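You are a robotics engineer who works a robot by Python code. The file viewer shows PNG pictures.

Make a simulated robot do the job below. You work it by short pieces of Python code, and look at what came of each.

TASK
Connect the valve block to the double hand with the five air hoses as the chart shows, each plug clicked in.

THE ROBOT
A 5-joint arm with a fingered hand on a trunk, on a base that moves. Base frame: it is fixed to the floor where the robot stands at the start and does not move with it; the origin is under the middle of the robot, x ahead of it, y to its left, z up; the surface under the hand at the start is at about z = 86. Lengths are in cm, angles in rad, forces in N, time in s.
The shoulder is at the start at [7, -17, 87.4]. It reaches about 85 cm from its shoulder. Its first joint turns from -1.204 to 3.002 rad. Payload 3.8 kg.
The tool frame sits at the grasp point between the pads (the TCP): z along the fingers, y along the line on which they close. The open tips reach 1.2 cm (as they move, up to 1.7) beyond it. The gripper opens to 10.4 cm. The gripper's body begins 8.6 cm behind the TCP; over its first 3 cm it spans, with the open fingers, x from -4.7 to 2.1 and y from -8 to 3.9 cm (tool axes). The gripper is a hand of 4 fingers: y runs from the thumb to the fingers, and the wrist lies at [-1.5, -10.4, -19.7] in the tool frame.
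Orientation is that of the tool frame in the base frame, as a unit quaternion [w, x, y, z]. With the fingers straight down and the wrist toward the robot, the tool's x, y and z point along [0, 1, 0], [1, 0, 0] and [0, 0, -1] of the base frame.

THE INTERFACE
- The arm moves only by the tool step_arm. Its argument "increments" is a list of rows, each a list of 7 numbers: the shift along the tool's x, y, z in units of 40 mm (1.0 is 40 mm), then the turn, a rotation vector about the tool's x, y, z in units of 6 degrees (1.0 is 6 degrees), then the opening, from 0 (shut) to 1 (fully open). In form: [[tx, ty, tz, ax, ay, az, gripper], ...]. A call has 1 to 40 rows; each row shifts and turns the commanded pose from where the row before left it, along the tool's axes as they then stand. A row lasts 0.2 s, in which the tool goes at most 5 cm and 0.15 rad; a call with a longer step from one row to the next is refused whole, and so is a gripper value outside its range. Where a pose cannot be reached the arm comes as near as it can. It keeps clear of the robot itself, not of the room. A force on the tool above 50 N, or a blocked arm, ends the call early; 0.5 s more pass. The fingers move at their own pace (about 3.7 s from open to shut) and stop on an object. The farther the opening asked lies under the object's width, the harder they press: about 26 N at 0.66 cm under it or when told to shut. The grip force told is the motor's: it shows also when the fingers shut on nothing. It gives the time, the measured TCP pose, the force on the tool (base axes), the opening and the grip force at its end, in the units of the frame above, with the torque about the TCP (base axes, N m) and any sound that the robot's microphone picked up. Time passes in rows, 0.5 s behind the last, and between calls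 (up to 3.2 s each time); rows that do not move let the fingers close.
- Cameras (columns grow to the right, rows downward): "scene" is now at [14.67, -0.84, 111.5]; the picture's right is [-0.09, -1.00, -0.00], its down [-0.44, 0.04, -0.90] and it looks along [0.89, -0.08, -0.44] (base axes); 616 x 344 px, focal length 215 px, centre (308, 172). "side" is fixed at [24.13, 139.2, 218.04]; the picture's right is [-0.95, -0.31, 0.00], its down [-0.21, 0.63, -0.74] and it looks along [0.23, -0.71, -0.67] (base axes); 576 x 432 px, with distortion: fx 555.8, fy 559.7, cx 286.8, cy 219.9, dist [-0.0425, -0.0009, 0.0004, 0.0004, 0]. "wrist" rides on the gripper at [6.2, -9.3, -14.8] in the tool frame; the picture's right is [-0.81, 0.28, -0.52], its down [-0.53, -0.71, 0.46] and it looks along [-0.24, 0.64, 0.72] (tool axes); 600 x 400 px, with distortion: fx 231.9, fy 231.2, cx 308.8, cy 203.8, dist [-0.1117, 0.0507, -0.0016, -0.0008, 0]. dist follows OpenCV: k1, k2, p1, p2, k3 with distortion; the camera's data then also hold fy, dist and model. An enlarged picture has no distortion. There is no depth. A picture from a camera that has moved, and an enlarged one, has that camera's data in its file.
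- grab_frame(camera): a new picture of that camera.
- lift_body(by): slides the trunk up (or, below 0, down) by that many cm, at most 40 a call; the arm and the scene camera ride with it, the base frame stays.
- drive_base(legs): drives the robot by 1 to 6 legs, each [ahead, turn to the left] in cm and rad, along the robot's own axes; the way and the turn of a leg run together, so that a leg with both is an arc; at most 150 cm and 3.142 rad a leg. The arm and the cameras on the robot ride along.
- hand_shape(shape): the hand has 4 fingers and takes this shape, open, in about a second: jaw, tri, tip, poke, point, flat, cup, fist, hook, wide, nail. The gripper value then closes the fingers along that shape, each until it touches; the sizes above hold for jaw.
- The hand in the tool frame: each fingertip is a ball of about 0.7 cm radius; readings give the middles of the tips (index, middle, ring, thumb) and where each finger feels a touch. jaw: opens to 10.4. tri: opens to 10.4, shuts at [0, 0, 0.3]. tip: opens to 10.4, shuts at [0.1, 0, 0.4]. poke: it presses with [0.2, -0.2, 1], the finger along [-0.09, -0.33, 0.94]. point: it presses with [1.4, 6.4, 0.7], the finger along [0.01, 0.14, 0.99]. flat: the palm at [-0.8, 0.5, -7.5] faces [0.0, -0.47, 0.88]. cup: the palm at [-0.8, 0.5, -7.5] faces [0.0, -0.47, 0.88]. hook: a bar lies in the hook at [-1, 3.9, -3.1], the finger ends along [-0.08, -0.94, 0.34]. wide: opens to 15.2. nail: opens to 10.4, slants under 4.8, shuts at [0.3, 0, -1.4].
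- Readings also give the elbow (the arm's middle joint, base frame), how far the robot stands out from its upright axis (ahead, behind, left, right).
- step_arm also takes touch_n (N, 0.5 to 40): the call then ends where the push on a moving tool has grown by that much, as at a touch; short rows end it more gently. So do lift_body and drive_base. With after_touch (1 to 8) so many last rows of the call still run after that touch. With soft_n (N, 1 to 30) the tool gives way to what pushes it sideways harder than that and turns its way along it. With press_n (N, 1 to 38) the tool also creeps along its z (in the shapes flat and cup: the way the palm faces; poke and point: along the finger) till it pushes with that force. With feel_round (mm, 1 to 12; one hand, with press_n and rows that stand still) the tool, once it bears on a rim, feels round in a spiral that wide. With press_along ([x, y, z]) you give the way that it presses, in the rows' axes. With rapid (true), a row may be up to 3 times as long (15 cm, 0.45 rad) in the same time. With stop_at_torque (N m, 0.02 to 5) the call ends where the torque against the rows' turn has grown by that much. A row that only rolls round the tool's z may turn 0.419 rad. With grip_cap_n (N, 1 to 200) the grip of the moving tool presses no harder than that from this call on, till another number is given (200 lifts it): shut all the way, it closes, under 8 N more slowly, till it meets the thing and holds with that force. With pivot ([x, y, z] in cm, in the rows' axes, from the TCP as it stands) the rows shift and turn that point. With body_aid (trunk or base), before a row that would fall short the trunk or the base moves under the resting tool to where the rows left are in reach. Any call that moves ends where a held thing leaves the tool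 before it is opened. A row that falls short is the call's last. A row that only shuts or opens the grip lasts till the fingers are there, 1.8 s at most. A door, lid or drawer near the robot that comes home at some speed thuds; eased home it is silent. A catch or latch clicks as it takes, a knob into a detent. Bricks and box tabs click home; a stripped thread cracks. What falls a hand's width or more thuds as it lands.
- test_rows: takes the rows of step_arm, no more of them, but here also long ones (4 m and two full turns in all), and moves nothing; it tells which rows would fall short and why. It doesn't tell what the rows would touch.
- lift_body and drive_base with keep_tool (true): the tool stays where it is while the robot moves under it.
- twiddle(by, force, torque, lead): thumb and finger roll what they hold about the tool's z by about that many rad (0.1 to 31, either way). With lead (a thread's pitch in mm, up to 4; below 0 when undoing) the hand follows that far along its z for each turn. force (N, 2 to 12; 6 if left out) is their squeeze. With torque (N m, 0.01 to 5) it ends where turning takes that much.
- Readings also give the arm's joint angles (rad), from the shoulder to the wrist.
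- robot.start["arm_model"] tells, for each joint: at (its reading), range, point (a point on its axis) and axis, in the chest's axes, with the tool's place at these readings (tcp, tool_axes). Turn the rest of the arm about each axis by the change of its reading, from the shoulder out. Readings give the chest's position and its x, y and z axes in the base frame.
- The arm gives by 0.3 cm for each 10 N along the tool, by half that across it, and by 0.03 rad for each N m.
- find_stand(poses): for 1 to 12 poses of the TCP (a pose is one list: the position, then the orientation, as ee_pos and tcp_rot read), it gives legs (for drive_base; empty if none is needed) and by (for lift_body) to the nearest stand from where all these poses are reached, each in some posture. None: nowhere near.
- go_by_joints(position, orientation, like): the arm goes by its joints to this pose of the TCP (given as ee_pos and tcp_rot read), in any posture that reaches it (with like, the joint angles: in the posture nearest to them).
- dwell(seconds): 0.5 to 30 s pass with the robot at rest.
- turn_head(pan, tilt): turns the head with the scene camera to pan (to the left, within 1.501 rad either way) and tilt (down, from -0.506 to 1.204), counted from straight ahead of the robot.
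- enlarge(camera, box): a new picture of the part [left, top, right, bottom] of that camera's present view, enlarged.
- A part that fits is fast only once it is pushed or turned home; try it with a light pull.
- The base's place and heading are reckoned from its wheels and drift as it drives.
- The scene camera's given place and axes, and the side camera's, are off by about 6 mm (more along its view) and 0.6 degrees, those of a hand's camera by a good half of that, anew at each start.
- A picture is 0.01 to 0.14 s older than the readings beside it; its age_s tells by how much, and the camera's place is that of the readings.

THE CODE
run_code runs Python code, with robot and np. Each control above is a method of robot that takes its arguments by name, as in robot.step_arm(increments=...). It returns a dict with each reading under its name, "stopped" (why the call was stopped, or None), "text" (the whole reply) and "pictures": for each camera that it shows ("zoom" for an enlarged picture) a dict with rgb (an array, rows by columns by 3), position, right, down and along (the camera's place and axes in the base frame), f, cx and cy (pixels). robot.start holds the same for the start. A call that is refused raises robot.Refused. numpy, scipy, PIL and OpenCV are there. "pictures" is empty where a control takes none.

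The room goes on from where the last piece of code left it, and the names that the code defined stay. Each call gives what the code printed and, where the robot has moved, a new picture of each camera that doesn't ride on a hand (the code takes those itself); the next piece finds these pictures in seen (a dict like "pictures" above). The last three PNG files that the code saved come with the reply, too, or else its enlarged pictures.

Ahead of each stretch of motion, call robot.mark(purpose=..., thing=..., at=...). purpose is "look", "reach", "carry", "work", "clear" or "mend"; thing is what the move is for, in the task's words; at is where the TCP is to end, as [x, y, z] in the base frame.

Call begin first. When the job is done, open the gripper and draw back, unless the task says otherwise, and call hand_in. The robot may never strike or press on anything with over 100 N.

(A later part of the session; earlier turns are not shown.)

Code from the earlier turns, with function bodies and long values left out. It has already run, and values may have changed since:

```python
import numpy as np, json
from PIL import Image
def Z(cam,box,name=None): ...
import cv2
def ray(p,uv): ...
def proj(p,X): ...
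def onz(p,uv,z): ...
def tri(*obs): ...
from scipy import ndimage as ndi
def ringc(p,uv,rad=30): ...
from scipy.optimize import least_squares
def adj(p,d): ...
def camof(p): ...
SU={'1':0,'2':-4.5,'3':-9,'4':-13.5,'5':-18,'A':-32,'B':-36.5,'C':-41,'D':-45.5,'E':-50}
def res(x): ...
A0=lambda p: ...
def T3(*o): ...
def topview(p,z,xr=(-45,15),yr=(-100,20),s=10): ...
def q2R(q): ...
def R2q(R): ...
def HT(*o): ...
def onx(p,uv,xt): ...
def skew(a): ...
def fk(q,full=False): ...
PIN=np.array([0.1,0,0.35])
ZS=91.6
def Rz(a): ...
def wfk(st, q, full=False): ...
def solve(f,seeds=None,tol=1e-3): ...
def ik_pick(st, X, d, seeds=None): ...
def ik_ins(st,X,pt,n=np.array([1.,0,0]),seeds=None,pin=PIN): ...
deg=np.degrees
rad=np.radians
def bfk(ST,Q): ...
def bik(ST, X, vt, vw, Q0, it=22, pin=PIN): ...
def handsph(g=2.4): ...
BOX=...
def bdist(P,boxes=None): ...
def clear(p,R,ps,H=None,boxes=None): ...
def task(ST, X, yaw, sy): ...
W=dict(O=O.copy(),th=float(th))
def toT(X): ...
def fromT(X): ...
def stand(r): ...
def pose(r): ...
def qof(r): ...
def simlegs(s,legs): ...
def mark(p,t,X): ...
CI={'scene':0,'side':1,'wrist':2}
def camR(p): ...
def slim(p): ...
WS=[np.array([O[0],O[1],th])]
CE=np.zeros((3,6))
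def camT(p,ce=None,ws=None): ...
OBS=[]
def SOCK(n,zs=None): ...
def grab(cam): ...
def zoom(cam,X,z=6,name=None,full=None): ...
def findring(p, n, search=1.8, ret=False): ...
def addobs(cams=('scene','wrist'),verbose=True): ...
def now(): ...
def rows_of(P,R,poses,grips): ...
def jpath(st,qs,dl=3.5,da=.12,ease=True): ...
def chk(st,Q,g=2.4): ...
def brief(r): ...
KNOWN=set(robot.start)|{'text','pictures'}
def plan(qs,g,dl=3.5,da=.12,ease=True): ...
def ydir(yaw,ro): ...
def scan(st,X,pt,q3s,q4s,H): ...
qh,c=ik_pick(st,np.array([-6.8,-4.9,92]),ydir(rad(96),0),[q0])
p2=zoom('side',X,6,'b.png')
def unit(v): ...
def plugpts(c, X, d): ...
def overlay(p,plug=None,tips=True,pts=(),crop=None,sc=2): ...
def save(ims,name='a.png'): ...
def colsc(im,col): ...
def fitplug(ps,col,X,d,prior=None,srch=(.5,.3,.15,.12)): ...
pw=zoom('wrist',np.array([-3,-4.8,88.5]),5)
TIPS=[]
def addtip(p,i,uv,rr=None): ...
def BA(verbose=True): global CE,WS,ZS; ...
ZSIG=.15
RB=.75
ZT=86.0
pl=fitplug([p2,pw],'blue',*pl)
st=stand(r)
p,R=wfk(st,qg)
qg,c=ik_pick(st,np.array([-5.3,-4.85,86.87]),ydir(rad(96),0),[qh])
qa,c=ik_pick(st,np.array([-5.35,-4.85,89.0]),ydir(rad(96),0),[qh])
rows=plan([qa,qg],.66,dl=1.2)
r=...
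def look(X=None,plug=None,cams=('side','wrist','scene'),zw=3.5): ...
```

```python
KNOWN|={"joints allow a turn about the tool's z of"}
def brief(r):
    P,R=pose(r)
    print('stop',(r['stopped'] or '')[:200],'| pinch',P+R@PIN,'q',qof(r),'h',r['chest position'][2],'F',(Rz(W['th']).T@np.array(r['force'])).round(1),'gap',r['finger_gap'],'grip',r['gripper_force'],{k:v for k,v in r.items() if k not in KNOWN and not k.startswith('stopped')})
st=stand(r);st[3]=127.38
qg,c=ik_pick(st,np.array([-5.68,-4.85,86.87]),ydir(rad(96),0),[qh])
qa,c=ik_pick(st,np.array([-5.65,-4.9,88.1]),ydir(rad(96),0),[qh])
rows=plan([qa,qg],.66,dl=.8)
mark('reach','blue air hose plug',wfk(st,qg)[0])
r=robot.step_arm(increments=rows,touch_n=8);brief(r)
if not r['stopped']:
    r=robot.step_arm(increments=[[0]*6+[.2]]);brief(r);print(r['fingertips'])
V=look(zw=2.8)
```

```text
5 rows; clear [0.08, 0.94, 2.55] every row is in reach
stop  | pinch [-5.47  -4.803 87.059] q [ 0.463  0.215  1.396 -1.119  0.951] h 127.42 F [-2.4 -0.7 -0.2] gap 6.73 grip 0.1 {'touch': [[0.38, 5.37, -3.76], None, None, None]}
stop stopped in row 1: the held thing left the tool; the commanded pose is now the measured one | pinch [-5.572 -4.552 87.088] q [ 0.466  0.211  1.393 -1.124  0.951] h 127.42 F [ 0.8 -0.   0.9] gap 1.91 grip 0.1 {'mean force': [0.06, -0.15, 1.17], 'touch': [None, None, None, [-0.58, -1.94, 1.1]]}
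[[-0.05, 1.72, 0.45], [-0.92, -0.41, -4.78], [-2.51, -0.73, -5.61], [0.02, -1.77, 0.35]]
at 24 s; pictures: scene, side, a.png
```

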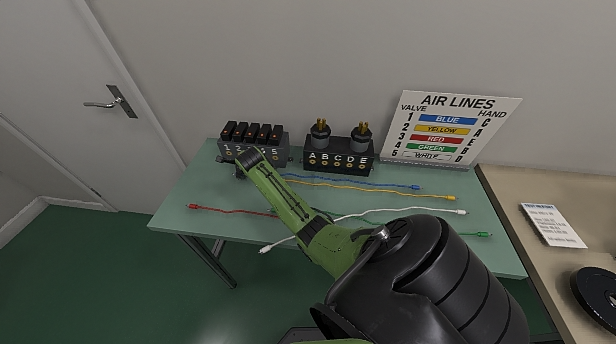

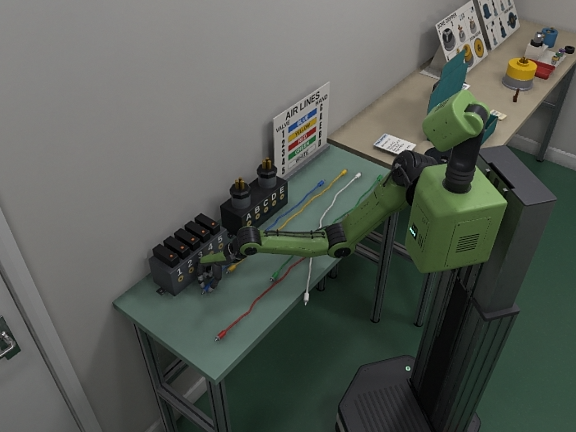

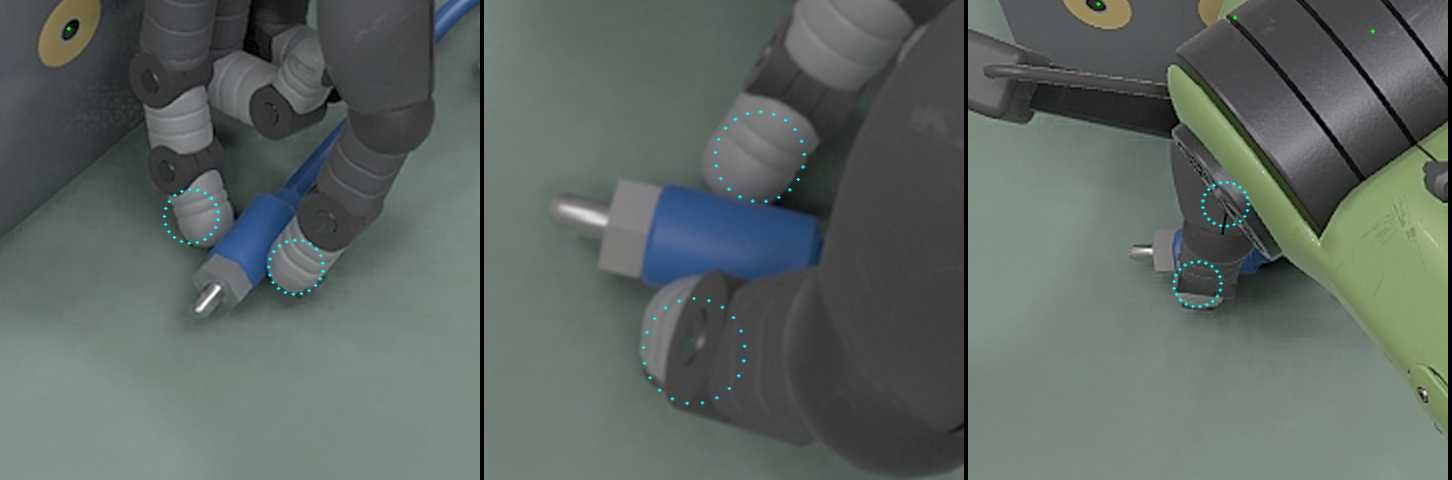

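```python
ontable=lambda X,d:[(X[2]-86.8)/.03,d[2]/.005]
def inhand(pl,rr=None):
    P,R=pose(rr or r);X=R.T@(pl[0]-P);d=R.T@pl[1];s_=(X-PIN)@d
    print('in hand: hex front',X,'dir',d,'alpha %.1f beta %.1f'%(deg(np.arctan2(d[2],abs(d[0]))),deg(np.arcsin(d[1]))),'ahead of pinch %.2f'%s_,'axis off',X-s_*d-PIN);return X,d
pl=fitplug([V['side'],V['wrist']],'blue',[-5.9,-3.1,86.8],[-.3,.95,0],prior=ontable)
inhand(pl);print(pose(r),wfk(stand(r),qof(r)))
save([overlay(p,pl,crop=pl[0]) for p in V.values()])
```

```text
plug [-6.003 -2.922 87.009] yaw 103.2 pitch -0.0 n [12, 21] med 0.46 [-1.405 -0.797]
in hand: hex front [ 1.566 -0.256  1.146] dir [ 0.894 -0.124  0.431] alpha 25.8 beta -7.1 ahead of pinch 1.69 axis off [-0.04  -0.048  0.069]
(array([-5.545, -4.793, 87.36 ]), array([[-0.093,  0.994, -0.049],
       [ 0.896,  0.106,  0.431],
       [ 0.434, -0.004, -0.901]])) (array([-5.534, -4.824, 87.304]), array([[-0.093,  0.994, -0.05 ],
       [ 0.897,  0.105,  0.43 ],
       [ 0.433, -0.004, -0.901]]))
at 24 s; pictures: a.png
```

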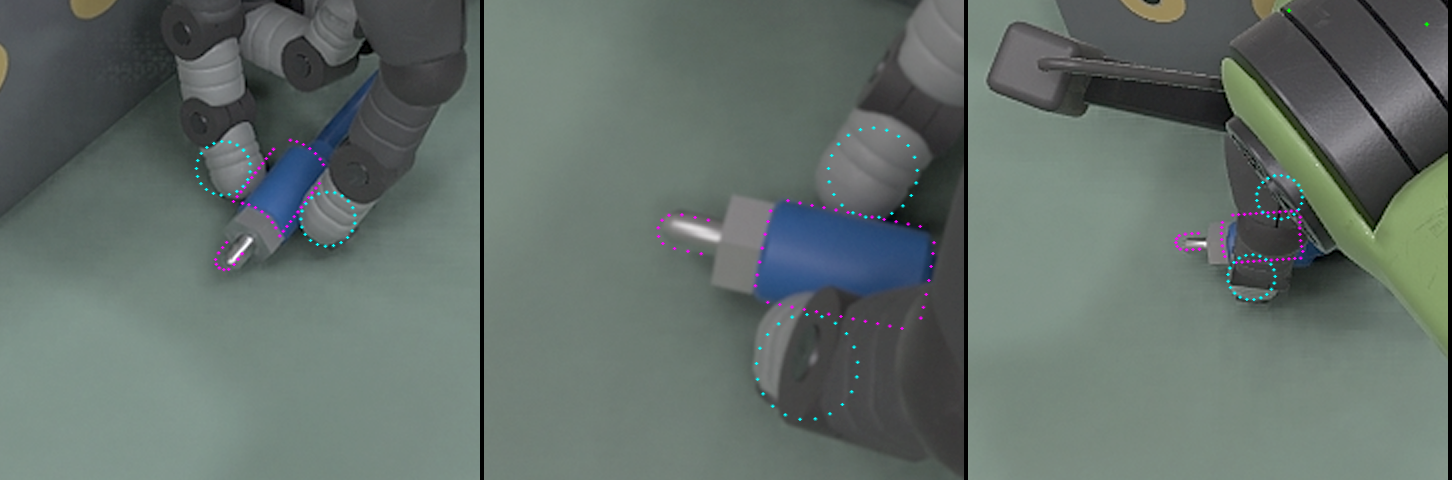

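```python
n0=len(OBS);addobs();del OBS[n0:]
print(r['text'])
r=robot.step_arm(increments=[[0]*6+[0]]*2);print(r['text']);brief(r)
n0=len(OBS);addobs();del OBS[n0:]
V=look(zw=3.5)
```

```text
scene {'1': ([0.06, 0.02], 1.11, 63), '5': ([0.05, 0.02], 1.1, 63)}
scene {'A': ([0.03, 0.0], 1.11, 63), 'B': ([0.02, 0.01], 1.11, 63), 'C': ([0.02, -0.0], 1.11, 63), 'D': ([0.01, 0.01], 1.11, 63), 'E': ([0.01, 0.0], 1.1, 61)}
wrist {'1': ([0.16, 0.27], 1.11, 63), '2': ([0.17, 0.29], 1.11, 54)}
clock: 23.8
ee_pos: [83.86, 38.26, 87.36]
tcp_rot: [-0.139, 0.767, 0.602, 0.174]
force: [0.7, -0.3, 0.9]
mean force: [0.06, -0.15, 1.17]
wrist_torque: [-0.01, 0.03, 0.02]
finger_gap: 1.91
gripper_force: 0.1
shape: tip
fingertips: [[-0.05, 1.72, 0.45], [-0.92, -0.41, -4.78], [-2.51, -0.73, -5.61], [0.02, -1.77, 0.35]]
touch: [-, -, -, [-0.58, -1.94, 1.1]]
joint angles: [0.466, 0.211, 0.0, 1.393, 0.0, -1.124, 0.951]
elbow: [47.0, 17.24, 99.22]
joints allow a turn about the tool's z of: [0.0, 0.0]
trunk travel left (down, up): [-72.6, 21.4]
robot x, y, heading: [13.42, 23.79, 0.584]
stands out: [69.7, 27.2, 30.9, 34.4]
chest position: [13.43, 23.76, 127.42]
chest axes: [[0.8359, 0.5489, 0.0002], [-0.5489, 0.8359, 0.0001], [-0.0001, -0.0002, 1.0]]
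head pan, tilt: [-0.799, 0.85]
stopped in row 1: the held thing left the tool; the commanded pose is now the measured one
clock: 25.3
ee_pos: [83.85, 38.27, 87.33]
tcp_rot: [-0.139, 0.767, 0.601, 0.173]
force: [-0.5, 0.3, 1.2]
mean force: [-0.22, -0.28, 1.63]
wrist_torque: [0.03, 0.04, 0.01]
finger_gap: 0.98
gripper_force: 12.0
shape: tip
fingertips: [[0.23, 1.26, 0.38], [-0.83, -0.3, -5.4], [-2.49, -0.6, -6.32], [0.07, -1.27, 0.33]]
touch: [[0.03, 0.8, 0.42], -, -, [-0.02, -0.69, 0.47]]
joint angles: [0.466, 0.211, 0.0, 1.393, 0.0, -1.124, 0.951]
elbow: [47.0, 17.24, 99.22]
joints allow a turn about the tool's z of: [0.0, 0.0]
trunk travel left (down, up): [-72.6, 21.4]
robot x, y, heading: [13.42, 23.79, 0.584]
stands out: [69.5, 27.2, 30.9, 34.4]
chest position: [13.44, 23.77, 127.42]
chest axes: [[0.8359, 0.5489, 0.0001], [-0.5489, 0.8359, 0.0001], [-0.0001, -0.0001, 1.0]]
head pan, tilt: [-0.799, 0.85]
stop  | pinch [-5.584 -4.547 87.058] q [ 0.466  0.211  1.393 -1.124  0.951] h 127.42 F [-0.6  0.1  1.2] gap 0.98 grip 12.0 {'mean force': [-0.22, -0.28, 1.63], 'touch': [[0.03, 0.8, 0.42], None, None, [-0.02, -0.69, 0.47]]}
scene {'1': ([0.05, 0.03], 1.1, 63), '5': ([0.04, 0.02], 1.1, 63)}
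scene {'A': ([0.02, 0.01], 1.11, 63), 'B': ([0.01, 0.01], 1.11, 63), 'C': ([0.01, 0.0], 1.11, 63), 'D': ([-0.0, 0.01], 1.11, 63), 'E': ([-0.0, 0.0], 1.1, 63)}
wrist {'1': ([0.1, 0.21], 1.11, 63), '2': ([0.11, 0.23], 1.11, 52)}
at 25 s; pictures: scene, side, a.png
```

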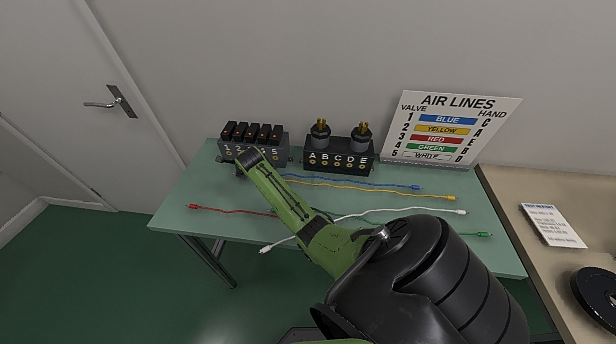

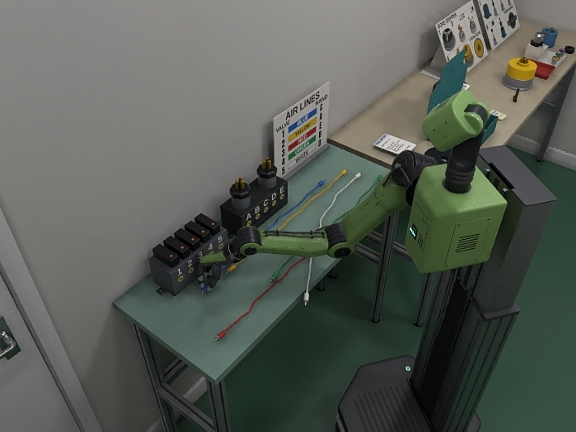

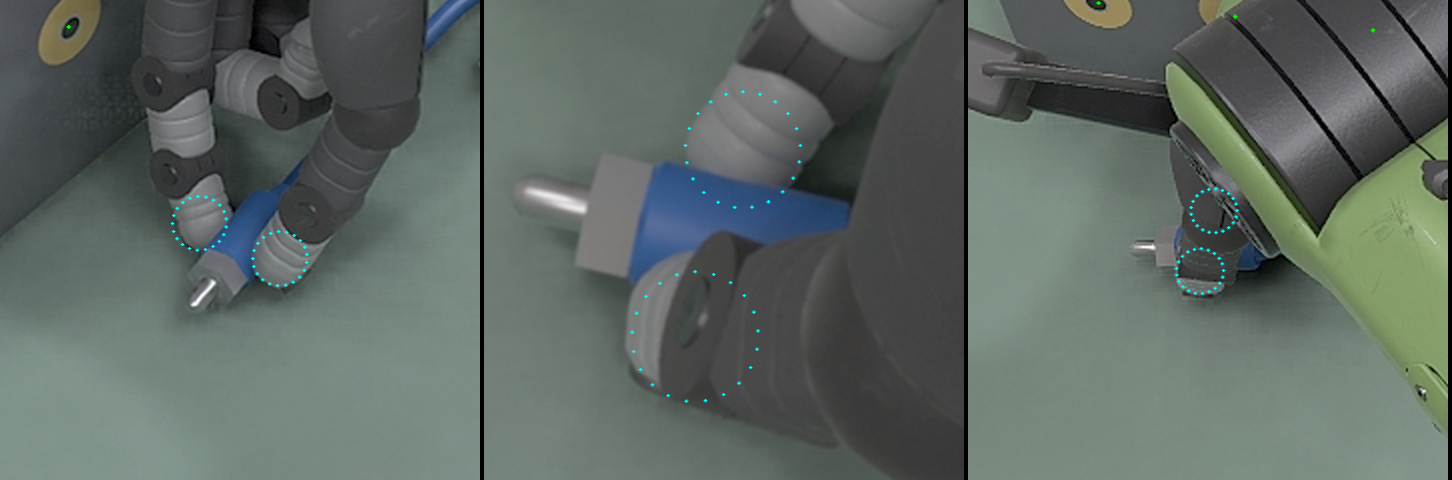

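```python
pl=fitplug([V['side'],V['wrist']],'blue',*pl,prior=lambda X,d:[(X[2]-87.0)/.03,d[2]/.005])
HX,Hd=inhand(pl)
def dirv(yaw,pitch=0):return np.array([np.cos(rad(yaw))*np.cos(rad(pitch)),np.sin(rad(yaw))*np.cos(rad(pitch)),np.sin(rad(pitch))])
def carry_q(st,wps,q):
    out=[]
    for w in wps:
        q,c=ik_ins(st,np.array(w[0],float),Hd,dirv(*w[1:]),[q],pin=HX);R=wfk(st,q)[1]
        print('  ',w,q,'c=%.3f'%c,'roll %.0f'%deg(np.arcsin(-R[2,1])),chk(st,[q],1.5));out.append(q)
    return out
st=stand(r)
qs=carry_q(st,[((-6,-3,90.5),100),((-5,-2,95),60),((-4,-.5,93.5),18),((-3.5,0,ZS),0)],qof(r))
carry_q(st,[((0,0,ZS),0)],qs[-1])
rows=plan(qs,0,dl=2.5)
```

```text
plug [-5.865 -2.99  86.934] yaw 102.0 pitch 0.0 n [8, 19] med 0.25 [ 0.186 -0.022]
in hand: hex front [ 1.468 -0.116  1.146] dir [ 0.896 -0.105  0.431] alpha 25.7 beta -6.1 ahead of pinch 1.58 axis off [-0.049  0.051  0.114]
   ((-6, -3, 90.5), 100) [ 0.507  0.215  1.469 -1.274  0.98 ] c=0.000 roll 2 [2.77, 1.22, 3.54]
   ((-5, -2, 95), 60) [ 0.766  0.184  1.28  -1.728  1.679] c=0.000 roll 29 [3.13, 1.94, 4.56]
   ((-4, -0.5, 93.5), 18) [ 0.781  0.122  1.191 -1.696  2.484] c=0.000 roll 45 [4.51, 4.52, 6.91]
   ((-3.5, 0, 91.53180266931707), 0) [ 0.729  0.096  1.187 -1.557  2.846] c=0.000 roll 54 [3.76, 4.01, 7.85]
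   ((0, 0, 91.53180266931707), 0) [ 0.84   0.131  0.978 -1.491  2.807] c=0.000 roll 52 [0.79, 1.59, 4.46]
21 rows; clear [1.12, 1.05, 2.58] every row is in reach
at 25 s; pictures: scene, side
```

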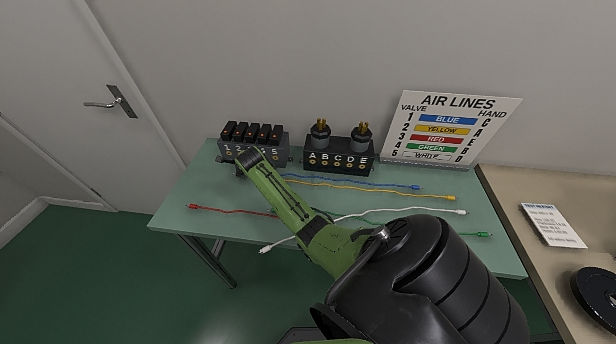

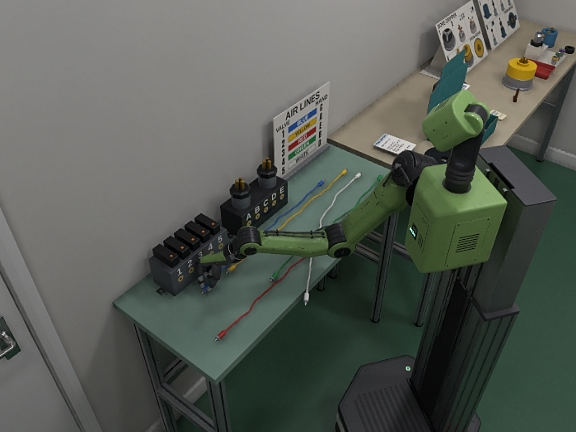

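```python
mark('carry','blue air hose plug to valve 1',wfk(st,qs[-1])[0])
r=robot.step_arm(increments=rows);brief(r)
def held(rr=None):
    P,R=pose(rr or r);return P+R@HX,R@Hd
print(held())
V=look(held()[0],held())
```

```text
stop stopped in row 4: the held thing left the tool; the commanded pose is now the measured one | pinch [-5.907 -4.759 91.986] q [ 0.572  0.213  1.452 -1.424  1.079] h 127.42 F [ 0.3  0.1 -0.5] gap 0.18 grip 0.1 {}
(array([-5.983, -3.18 , 91.847]), array([-0.068,  0.998, -0.005]))
at 26 s; pictures: scene, side, a.png
```

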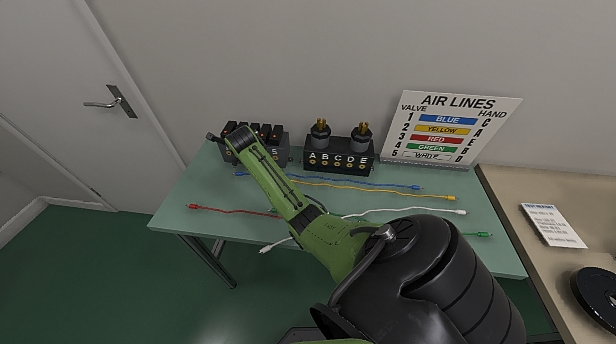

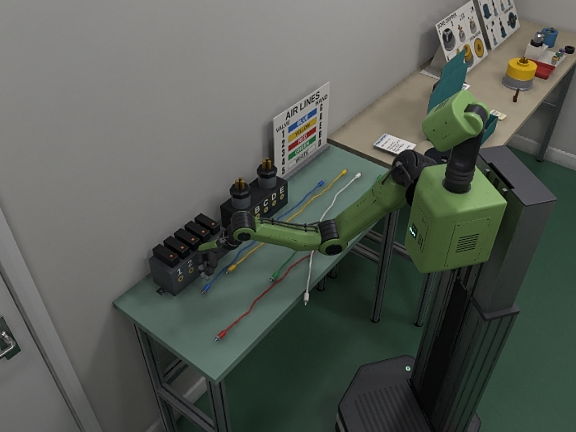

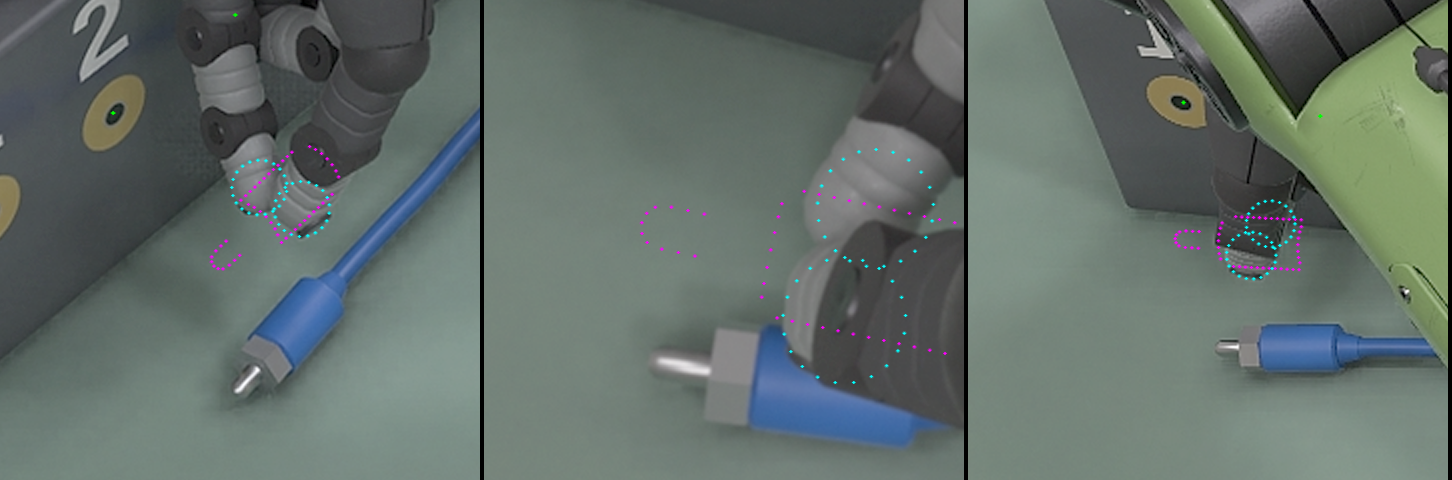

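```python
print(r['text'])
def big(p,X,half=70,sc=6,g=.6):
    u,v=proj(camT(p),X)[0].astype(int);h,w=p['rgb'].shape[:2];u=int(np.clip(u,half,w-half));v=int(np.clip(v,half,h-half))
    im=cv2.resize(p['rgb'][v-half:v+half,u-half:u+half],None,fx=sc,fy=sc,interpolation=cv2.INTER_CUBIC);return (255*(im/255.)**g).astype(np.uint8)
P,R=pose(r)
a=zoom('side',P+[0,0,1],12);b=zoom('wrist',P,6);c=zoom('scene',P,12)
for p,n in((a,'a.png'),(b,'b.png'),(c,'c.png')):save([overlay(p)],n)
V={c_:zoom(c_,[-6,-4.5,86.8],6) for c_ in CI}
pl=fitplug(list(V.values()),'blue',[-6.1,-3.2,86.8],dirv(100))
```

```text
clock: 26.5
ee_pos: [83.48, 38.18, 92.26]
tcp_rot: [-0.178, 0.817, 0.532, 0.135]
force: [0.3, 0.0, -0.5]
wrist_torque: [0.01, -0.01, 0.0]
finger_gap: 0.18
gripper_force: 0.1
shape: tip
fingertips: [[0.1, 0.85, 0.36], [-0.75, -0.44, -4.85], [-2.51, -0.77, -5.6], [0.03, -0.7, 0.34]]
joint angles: [0.572, 0.213, 0.0, 1.452, 0.0, -1.424, 1.079]
elbow: [49.36, 18.33, 101.07]
joints allow a turn about the tool's z of: [0.0, 0.0]
trunk travel left (down, up): [-72.6, 21.4]
robot x, y, heading: [13.42, 23.79, 0.584]
stands out: [68.6, 27.2, 30.9, 34.3]
chest position: [13.48, 23.79, 127.42]
chest axes: [[0.8359, 0.5489, -0.0002], [-0.5489, 0.8359, 0.0001], [0.0002, 0.0001, 1.0]]
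head pan, tilt: [-0.799, 0.85]
stopped in row 4: the held thing left the tool; the commanded pose is now the measured one
plug [-5.891 -3.062 86.769] yaw 97.8 pitch -1.8 n [31, 31, 20] med 0.1 [-0.341 -0.268  1.445]
at 26 s; pictures: a.png, b.png, c.png
```

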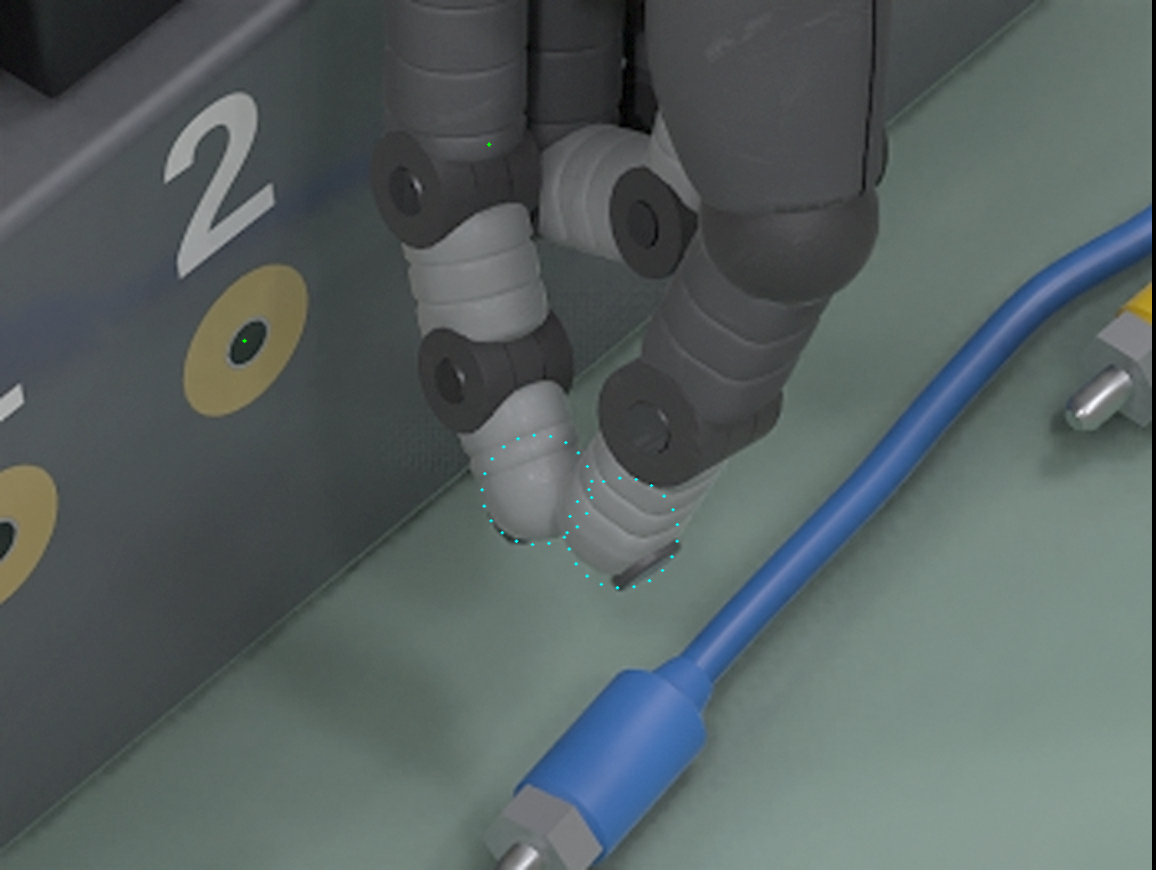

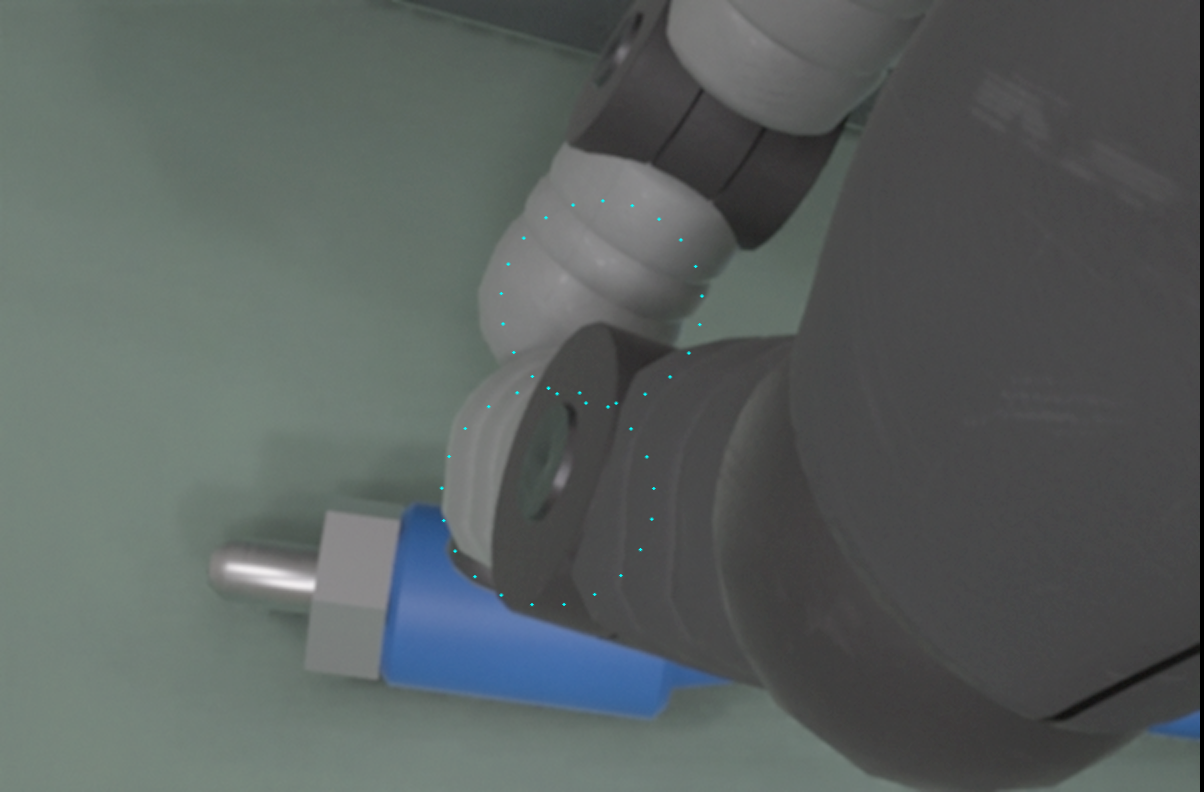

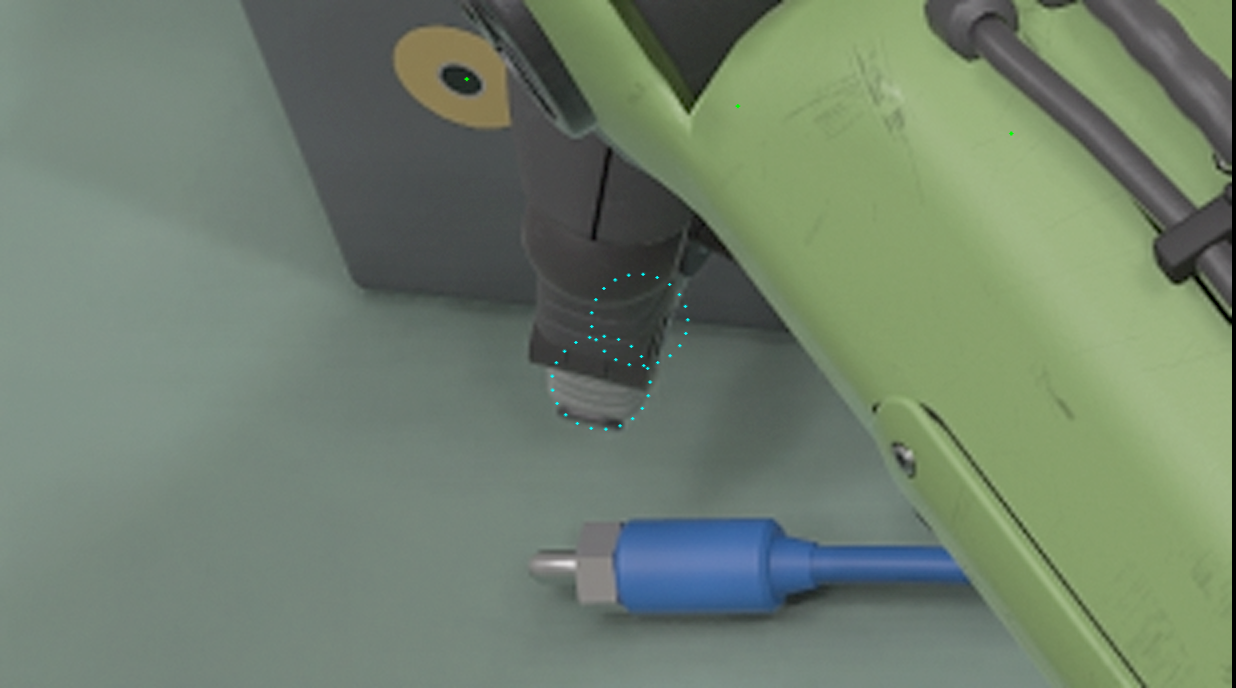

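```python
st=stand(r)
Xp=np.array([-5.63,-4.9,87.15])
qg,c=ik_pick(st,Xp,ydir(rad(98),rad(-2)),[qh]);qa,c=ik_pick(st,Xp+[0,0,2.2],ydir(rad(98),rad(-2)),[qh])
print(deg(np.arcsin(wfk(st,qg)[1][2,0])))
rows=plan([qa,qg],.26,dl=.8)
mark('mend','blue air hose plug',wfk(st,qg)[0])
r=robot.step_arm(increments=rows,touch_n=6);brief(r)
dn=lambda:[float(v) for v in pose(r)[1].T@[0,0,-1.]]
r=robot.step_arm(increments=[[0]*6+[.26]]*4,press_n=4,press_along=dn());brief(r)
V=look(zw=3.5)
```

```text
21.071293798166
9 rows; clear [0.38, 0.78, 2.19] every row is in reach
stop  | pinch [-5.699 -4.82  87.34 ] q [ 0.508  0.208  1.374 -1.206  0.874] h 127.42 F [ 0.5  0.6 -0.3] gap 2.39 grip 0.0 {}
stop  | pinch [-5.564 -4.781 87.041] q [ 0.506  0.208  1.361 -1.194  0.881] h 127.43 F [ 0.1 -0.6  3.7] gap 2.44 grip 0.2 {'mean force': [0.22, -0.22, 1.93], 'touch': [[-0.54, 2.03, 1.14], None, None, None]}
at 30 s; pictures: scene, side, a.png
```

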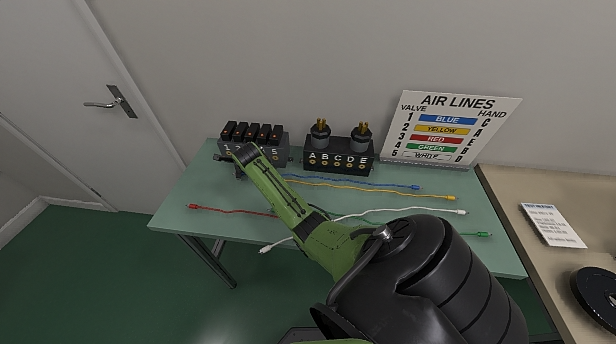

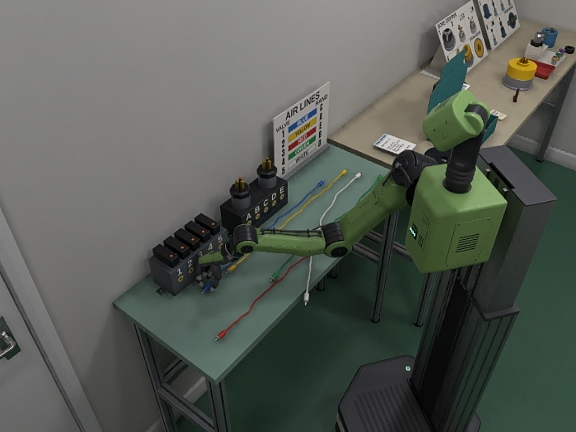

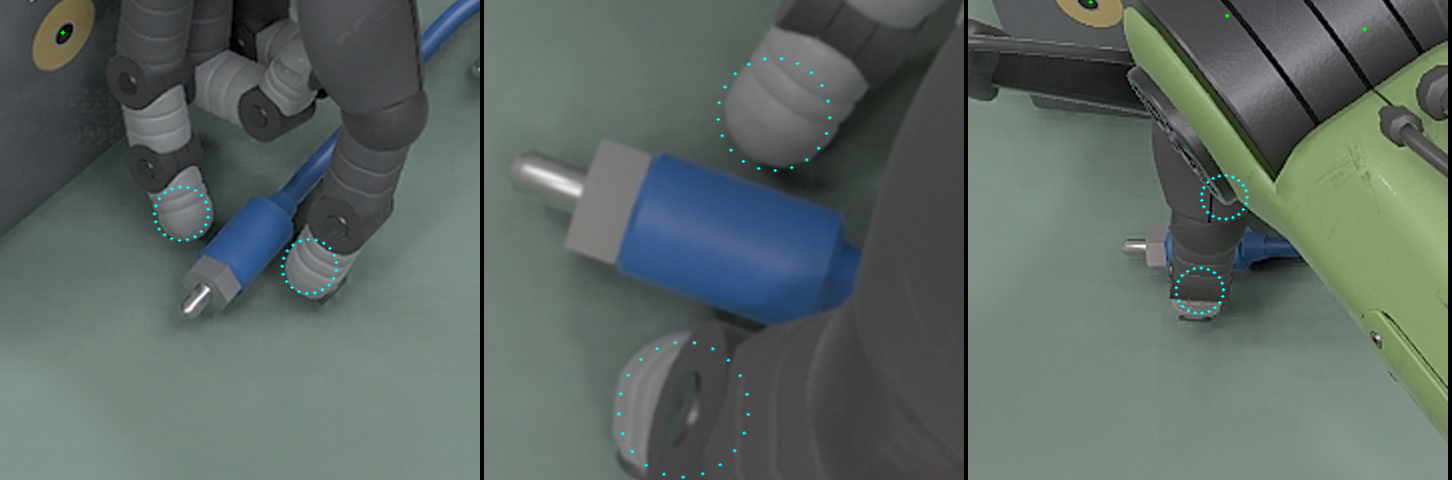

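```python
def wz():
    p=Z('wrist',[255,175,375,255]);p['cam']='wrist';p['k']=len(WS)-1;return p
print(proj(camT(grab('wrist')),pose(r)[0]))
r=robot.step_arm(increments=[[0]*6+[0]]*3,press_n=4,press_along=dn(),grip_cap_n=5);brief(r);print(r['fingertips'],r['clock'])
i1=zoom('wrist',pose(r)[0],5);j1=zoom('side',pose(r)[0],10)
st=stand(r);P,R=pose(r)
q1,c=ik_ins(st,P+R@PIN+[0,0,1.6],np.array([0,1.,0]),R[:,1],[qof(r)])
pf,Rf=wfk(st,qof(r));Q=[qof(r)+(q1-qof(r))*t for t in(.2,.55,1)]
r=robot.step_arm(increments=rows_of(pf,Rf,[wfk(st,q) for q in Q],[0]*3));brief(r);print(r['fingertips'],r['clock'])
i2=zoom('wrist',pose(r)[0],5);j2=zoom('side',pose(r)[0],10)
save([i1['rgb'],i2['rgb']]);save([j1['rgb'],j2['rgb']],'b.png')
```

```text
[[306.873 244.66 ]]
stop  | pinch [-5.588 -4.864 87.171] q [ 0.506  0.208  1.365 -1.199  0.883] h 127.42 F [1.4 0.3 3.5] gap 0.62 grip 5.1 {'mean force': [0.8, -0.09, 3.47], 'touch': [[-0.05, 0.87, 0.73], None, None, [0.05, -0.86, 0.47]]}
[[0.15, 1.13, 0.54], [-0.85, -0.41, -5.39], [-2.5, -0.73, -6.17], [-0.02, -1.44, 0.3]] 31.6
stop  | pinch [-5.596 -4.848 88.439] q [ 0.522  0.209  1.395 -1.251  0.871] h 127.42 F [-0.2 -0.4  0.5] gap 0.76 grip 2.7 {'touch': [[0.04, 0.65, 0.5], None, None, [-0.06, -0.83, 0.38]]}
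[[0.08, 1.17, 0.49], [-0.85, -0.41, -5.39], [-2.46, -0.58, -6.09], [-0.02, -1.44, 0.3]] 32.7
at 33 s; pictures: scene, side, a.png, b.png
```

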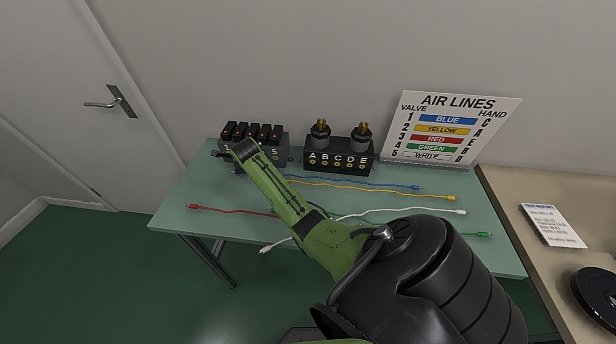

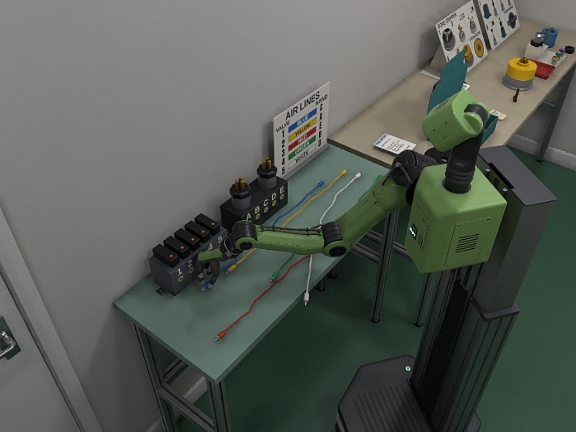

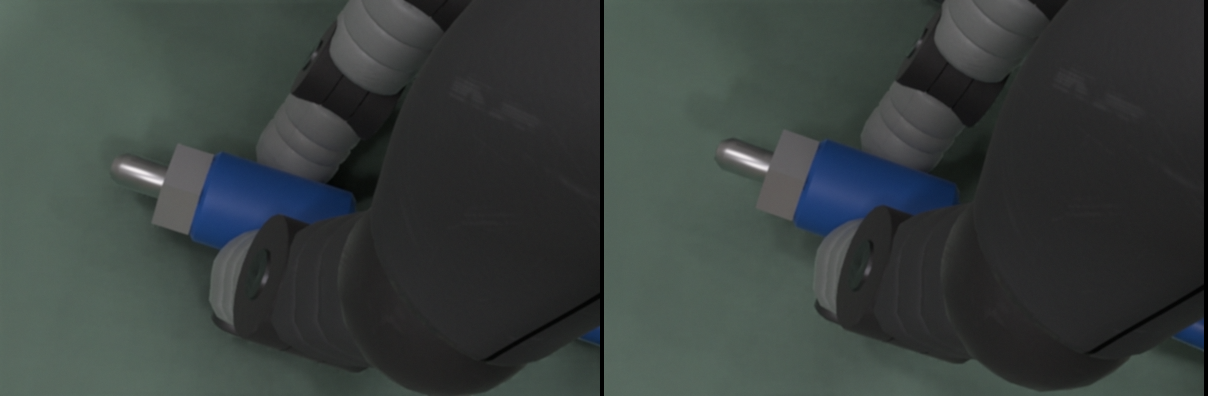

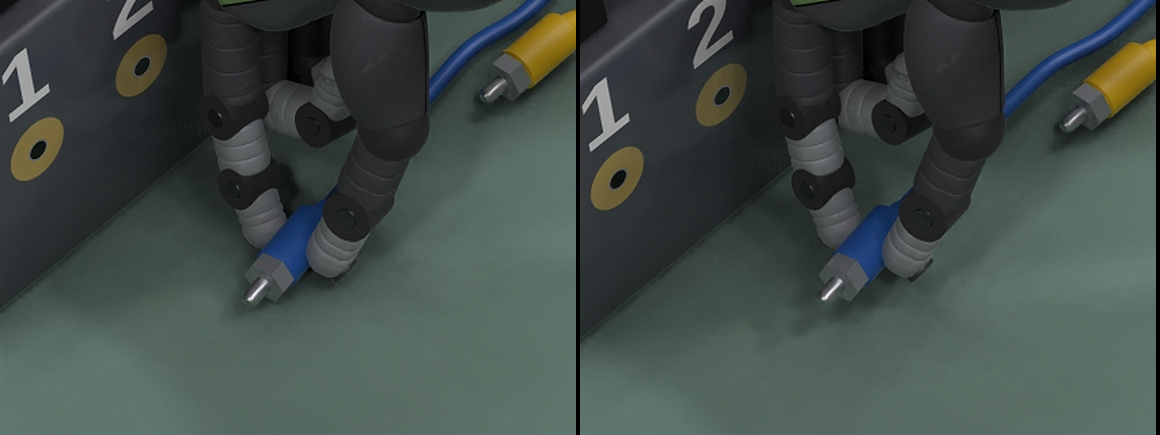

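```python
def wz():
    p=Z('wrist',[245,205,365,285]);p['cam']='wrist';p['k']=len(WS)-1;return p
i1=wz()
r=robot.dwell(seconds=2);brief(r);print(r['fingertips'],r['clock'])
i2=wz()
d=np.abs(i1['rgb'].astype(int)-i2['rgb']).clip(0,60).astype(np.uint8)*4
save([i1['rgb'],i2['rgb'],d],'b.png')
V=look(zw=5)
pl=fitplug(list(V.values()),'blue',[-5.9,-3.05,88.3],dirv(98));inhand(pl)
save([overlay(p,pl,crop=pl[0]) for p in V.values()])
```

```text
stop  | pinch [-5.589 -4.867 88.448] q [ 0.52   0.211  1.395 -1.25   0.873] h 127.42 F [ 0.2 -0.3  0.2] gap 0.76 grip 2.9 {'mean force': [-0.12, 0.21, -0.11], 'touch': [[-0.05, 0.69, 0.51], None, None, [0.03, -0.86, 0.37]]}
[[0.08, 1.17, 0.49], [-0.85, -0.41, -5.39], [-2.46, -0.58, -6.09], [-0.02, -1.44, 0.3]] 34.8
plug [-5.908 -2.974 88.289] yaw 97.5 pitch -1.7 n [5, 22, 4] med 0.24 [ 0.46  -1.488  0.   ]
in hand: hex front [ 1.838 -0.045  1.18 ] dir [0.924 0.01  0.382] alpha 22.4 beta 0.6 ahead of pinch 1.92 axis off [-0.039 -0.065  0.097]
at 35 s; pictures: scene, side, b.png, a.png
```

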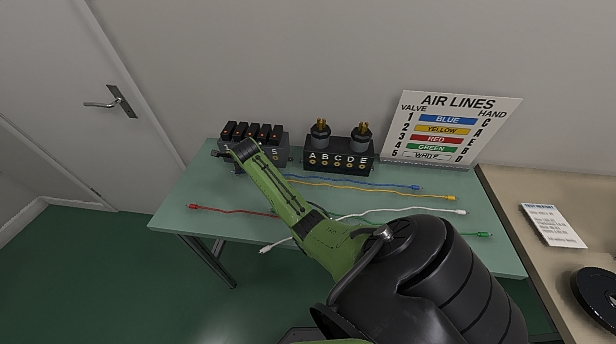

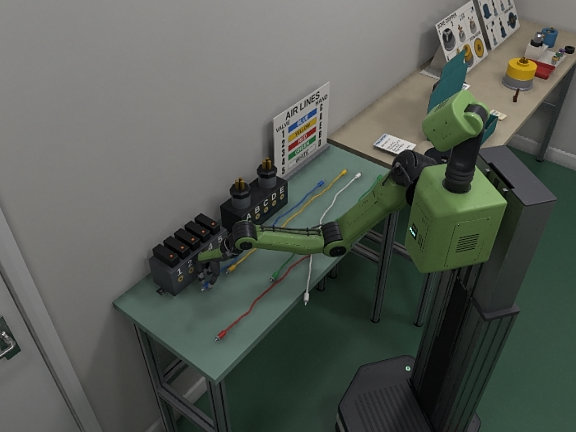

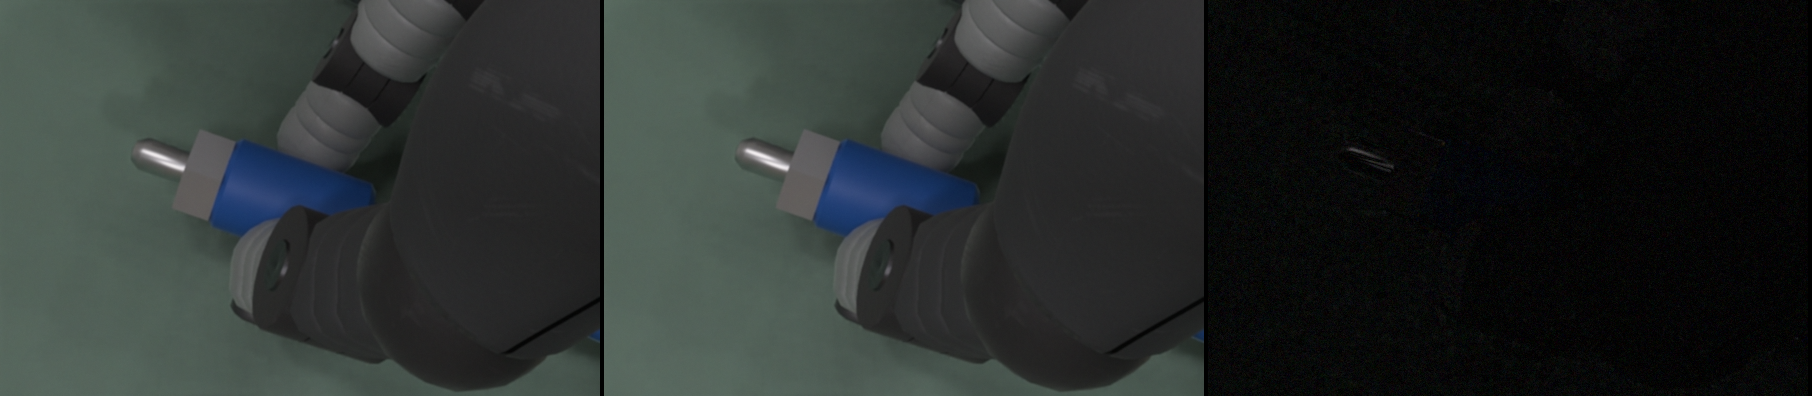

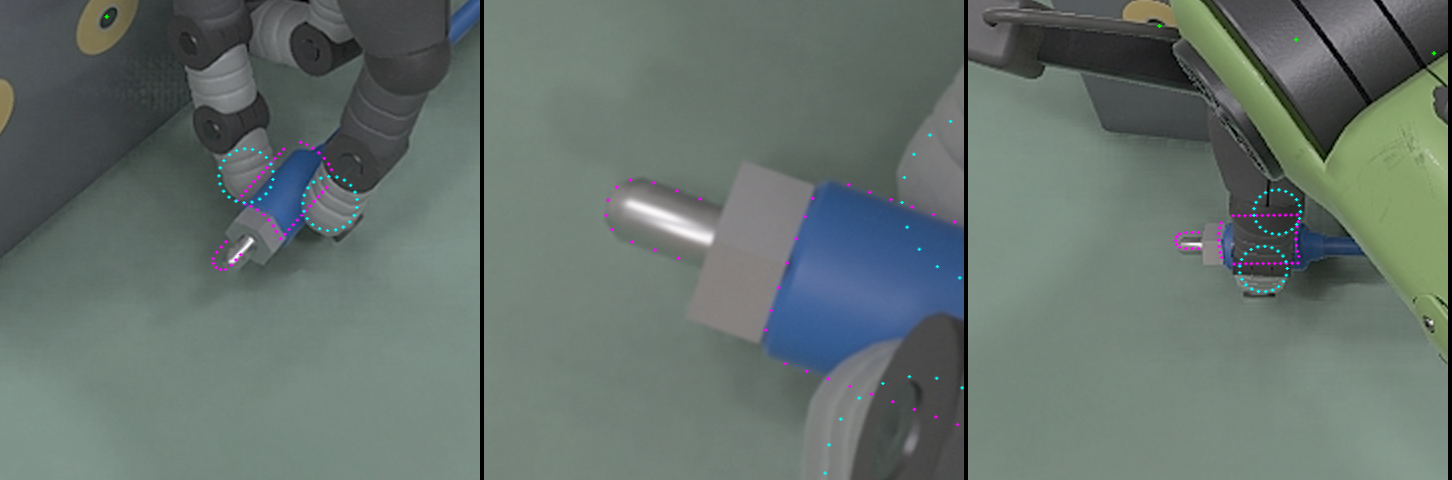

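```python
r=robot.step_arm(increments=[[0]*6+[0]]*2,grip_cap_n=8);brief(r);print(r['fingertips'],r['clock'])
i3=wz()
d=np.abs(i3['rgb'].astype(int)-i2['rgb']).clip(0,60).astype(np.uint8)*4
save([i2['rgb'],i3['rgb'],d],'b.png')
```

```text
stop  | pinch [-5.589 -4.867 88.448] q [ 0.52   0.211  1.395 -1.25   0.873] h 127.42 F [ 0.7  0.2 -0.2] gap 0.76 grip 3.7 {'mean force': [0.24, 0.01, -0.42], 'touch': [[-0.08, 0.68, 0.51], None, None, [-0.13, -0.81, 0.39]]}
[[0.08, 1.17, 0.49], [-0.85, -0.41, -5.39], [-2.46, -0.58, -6.09], [-0.04, -1.31, 0.27]] 35.3
at 36 s; pictures: scene, side, b.png
```

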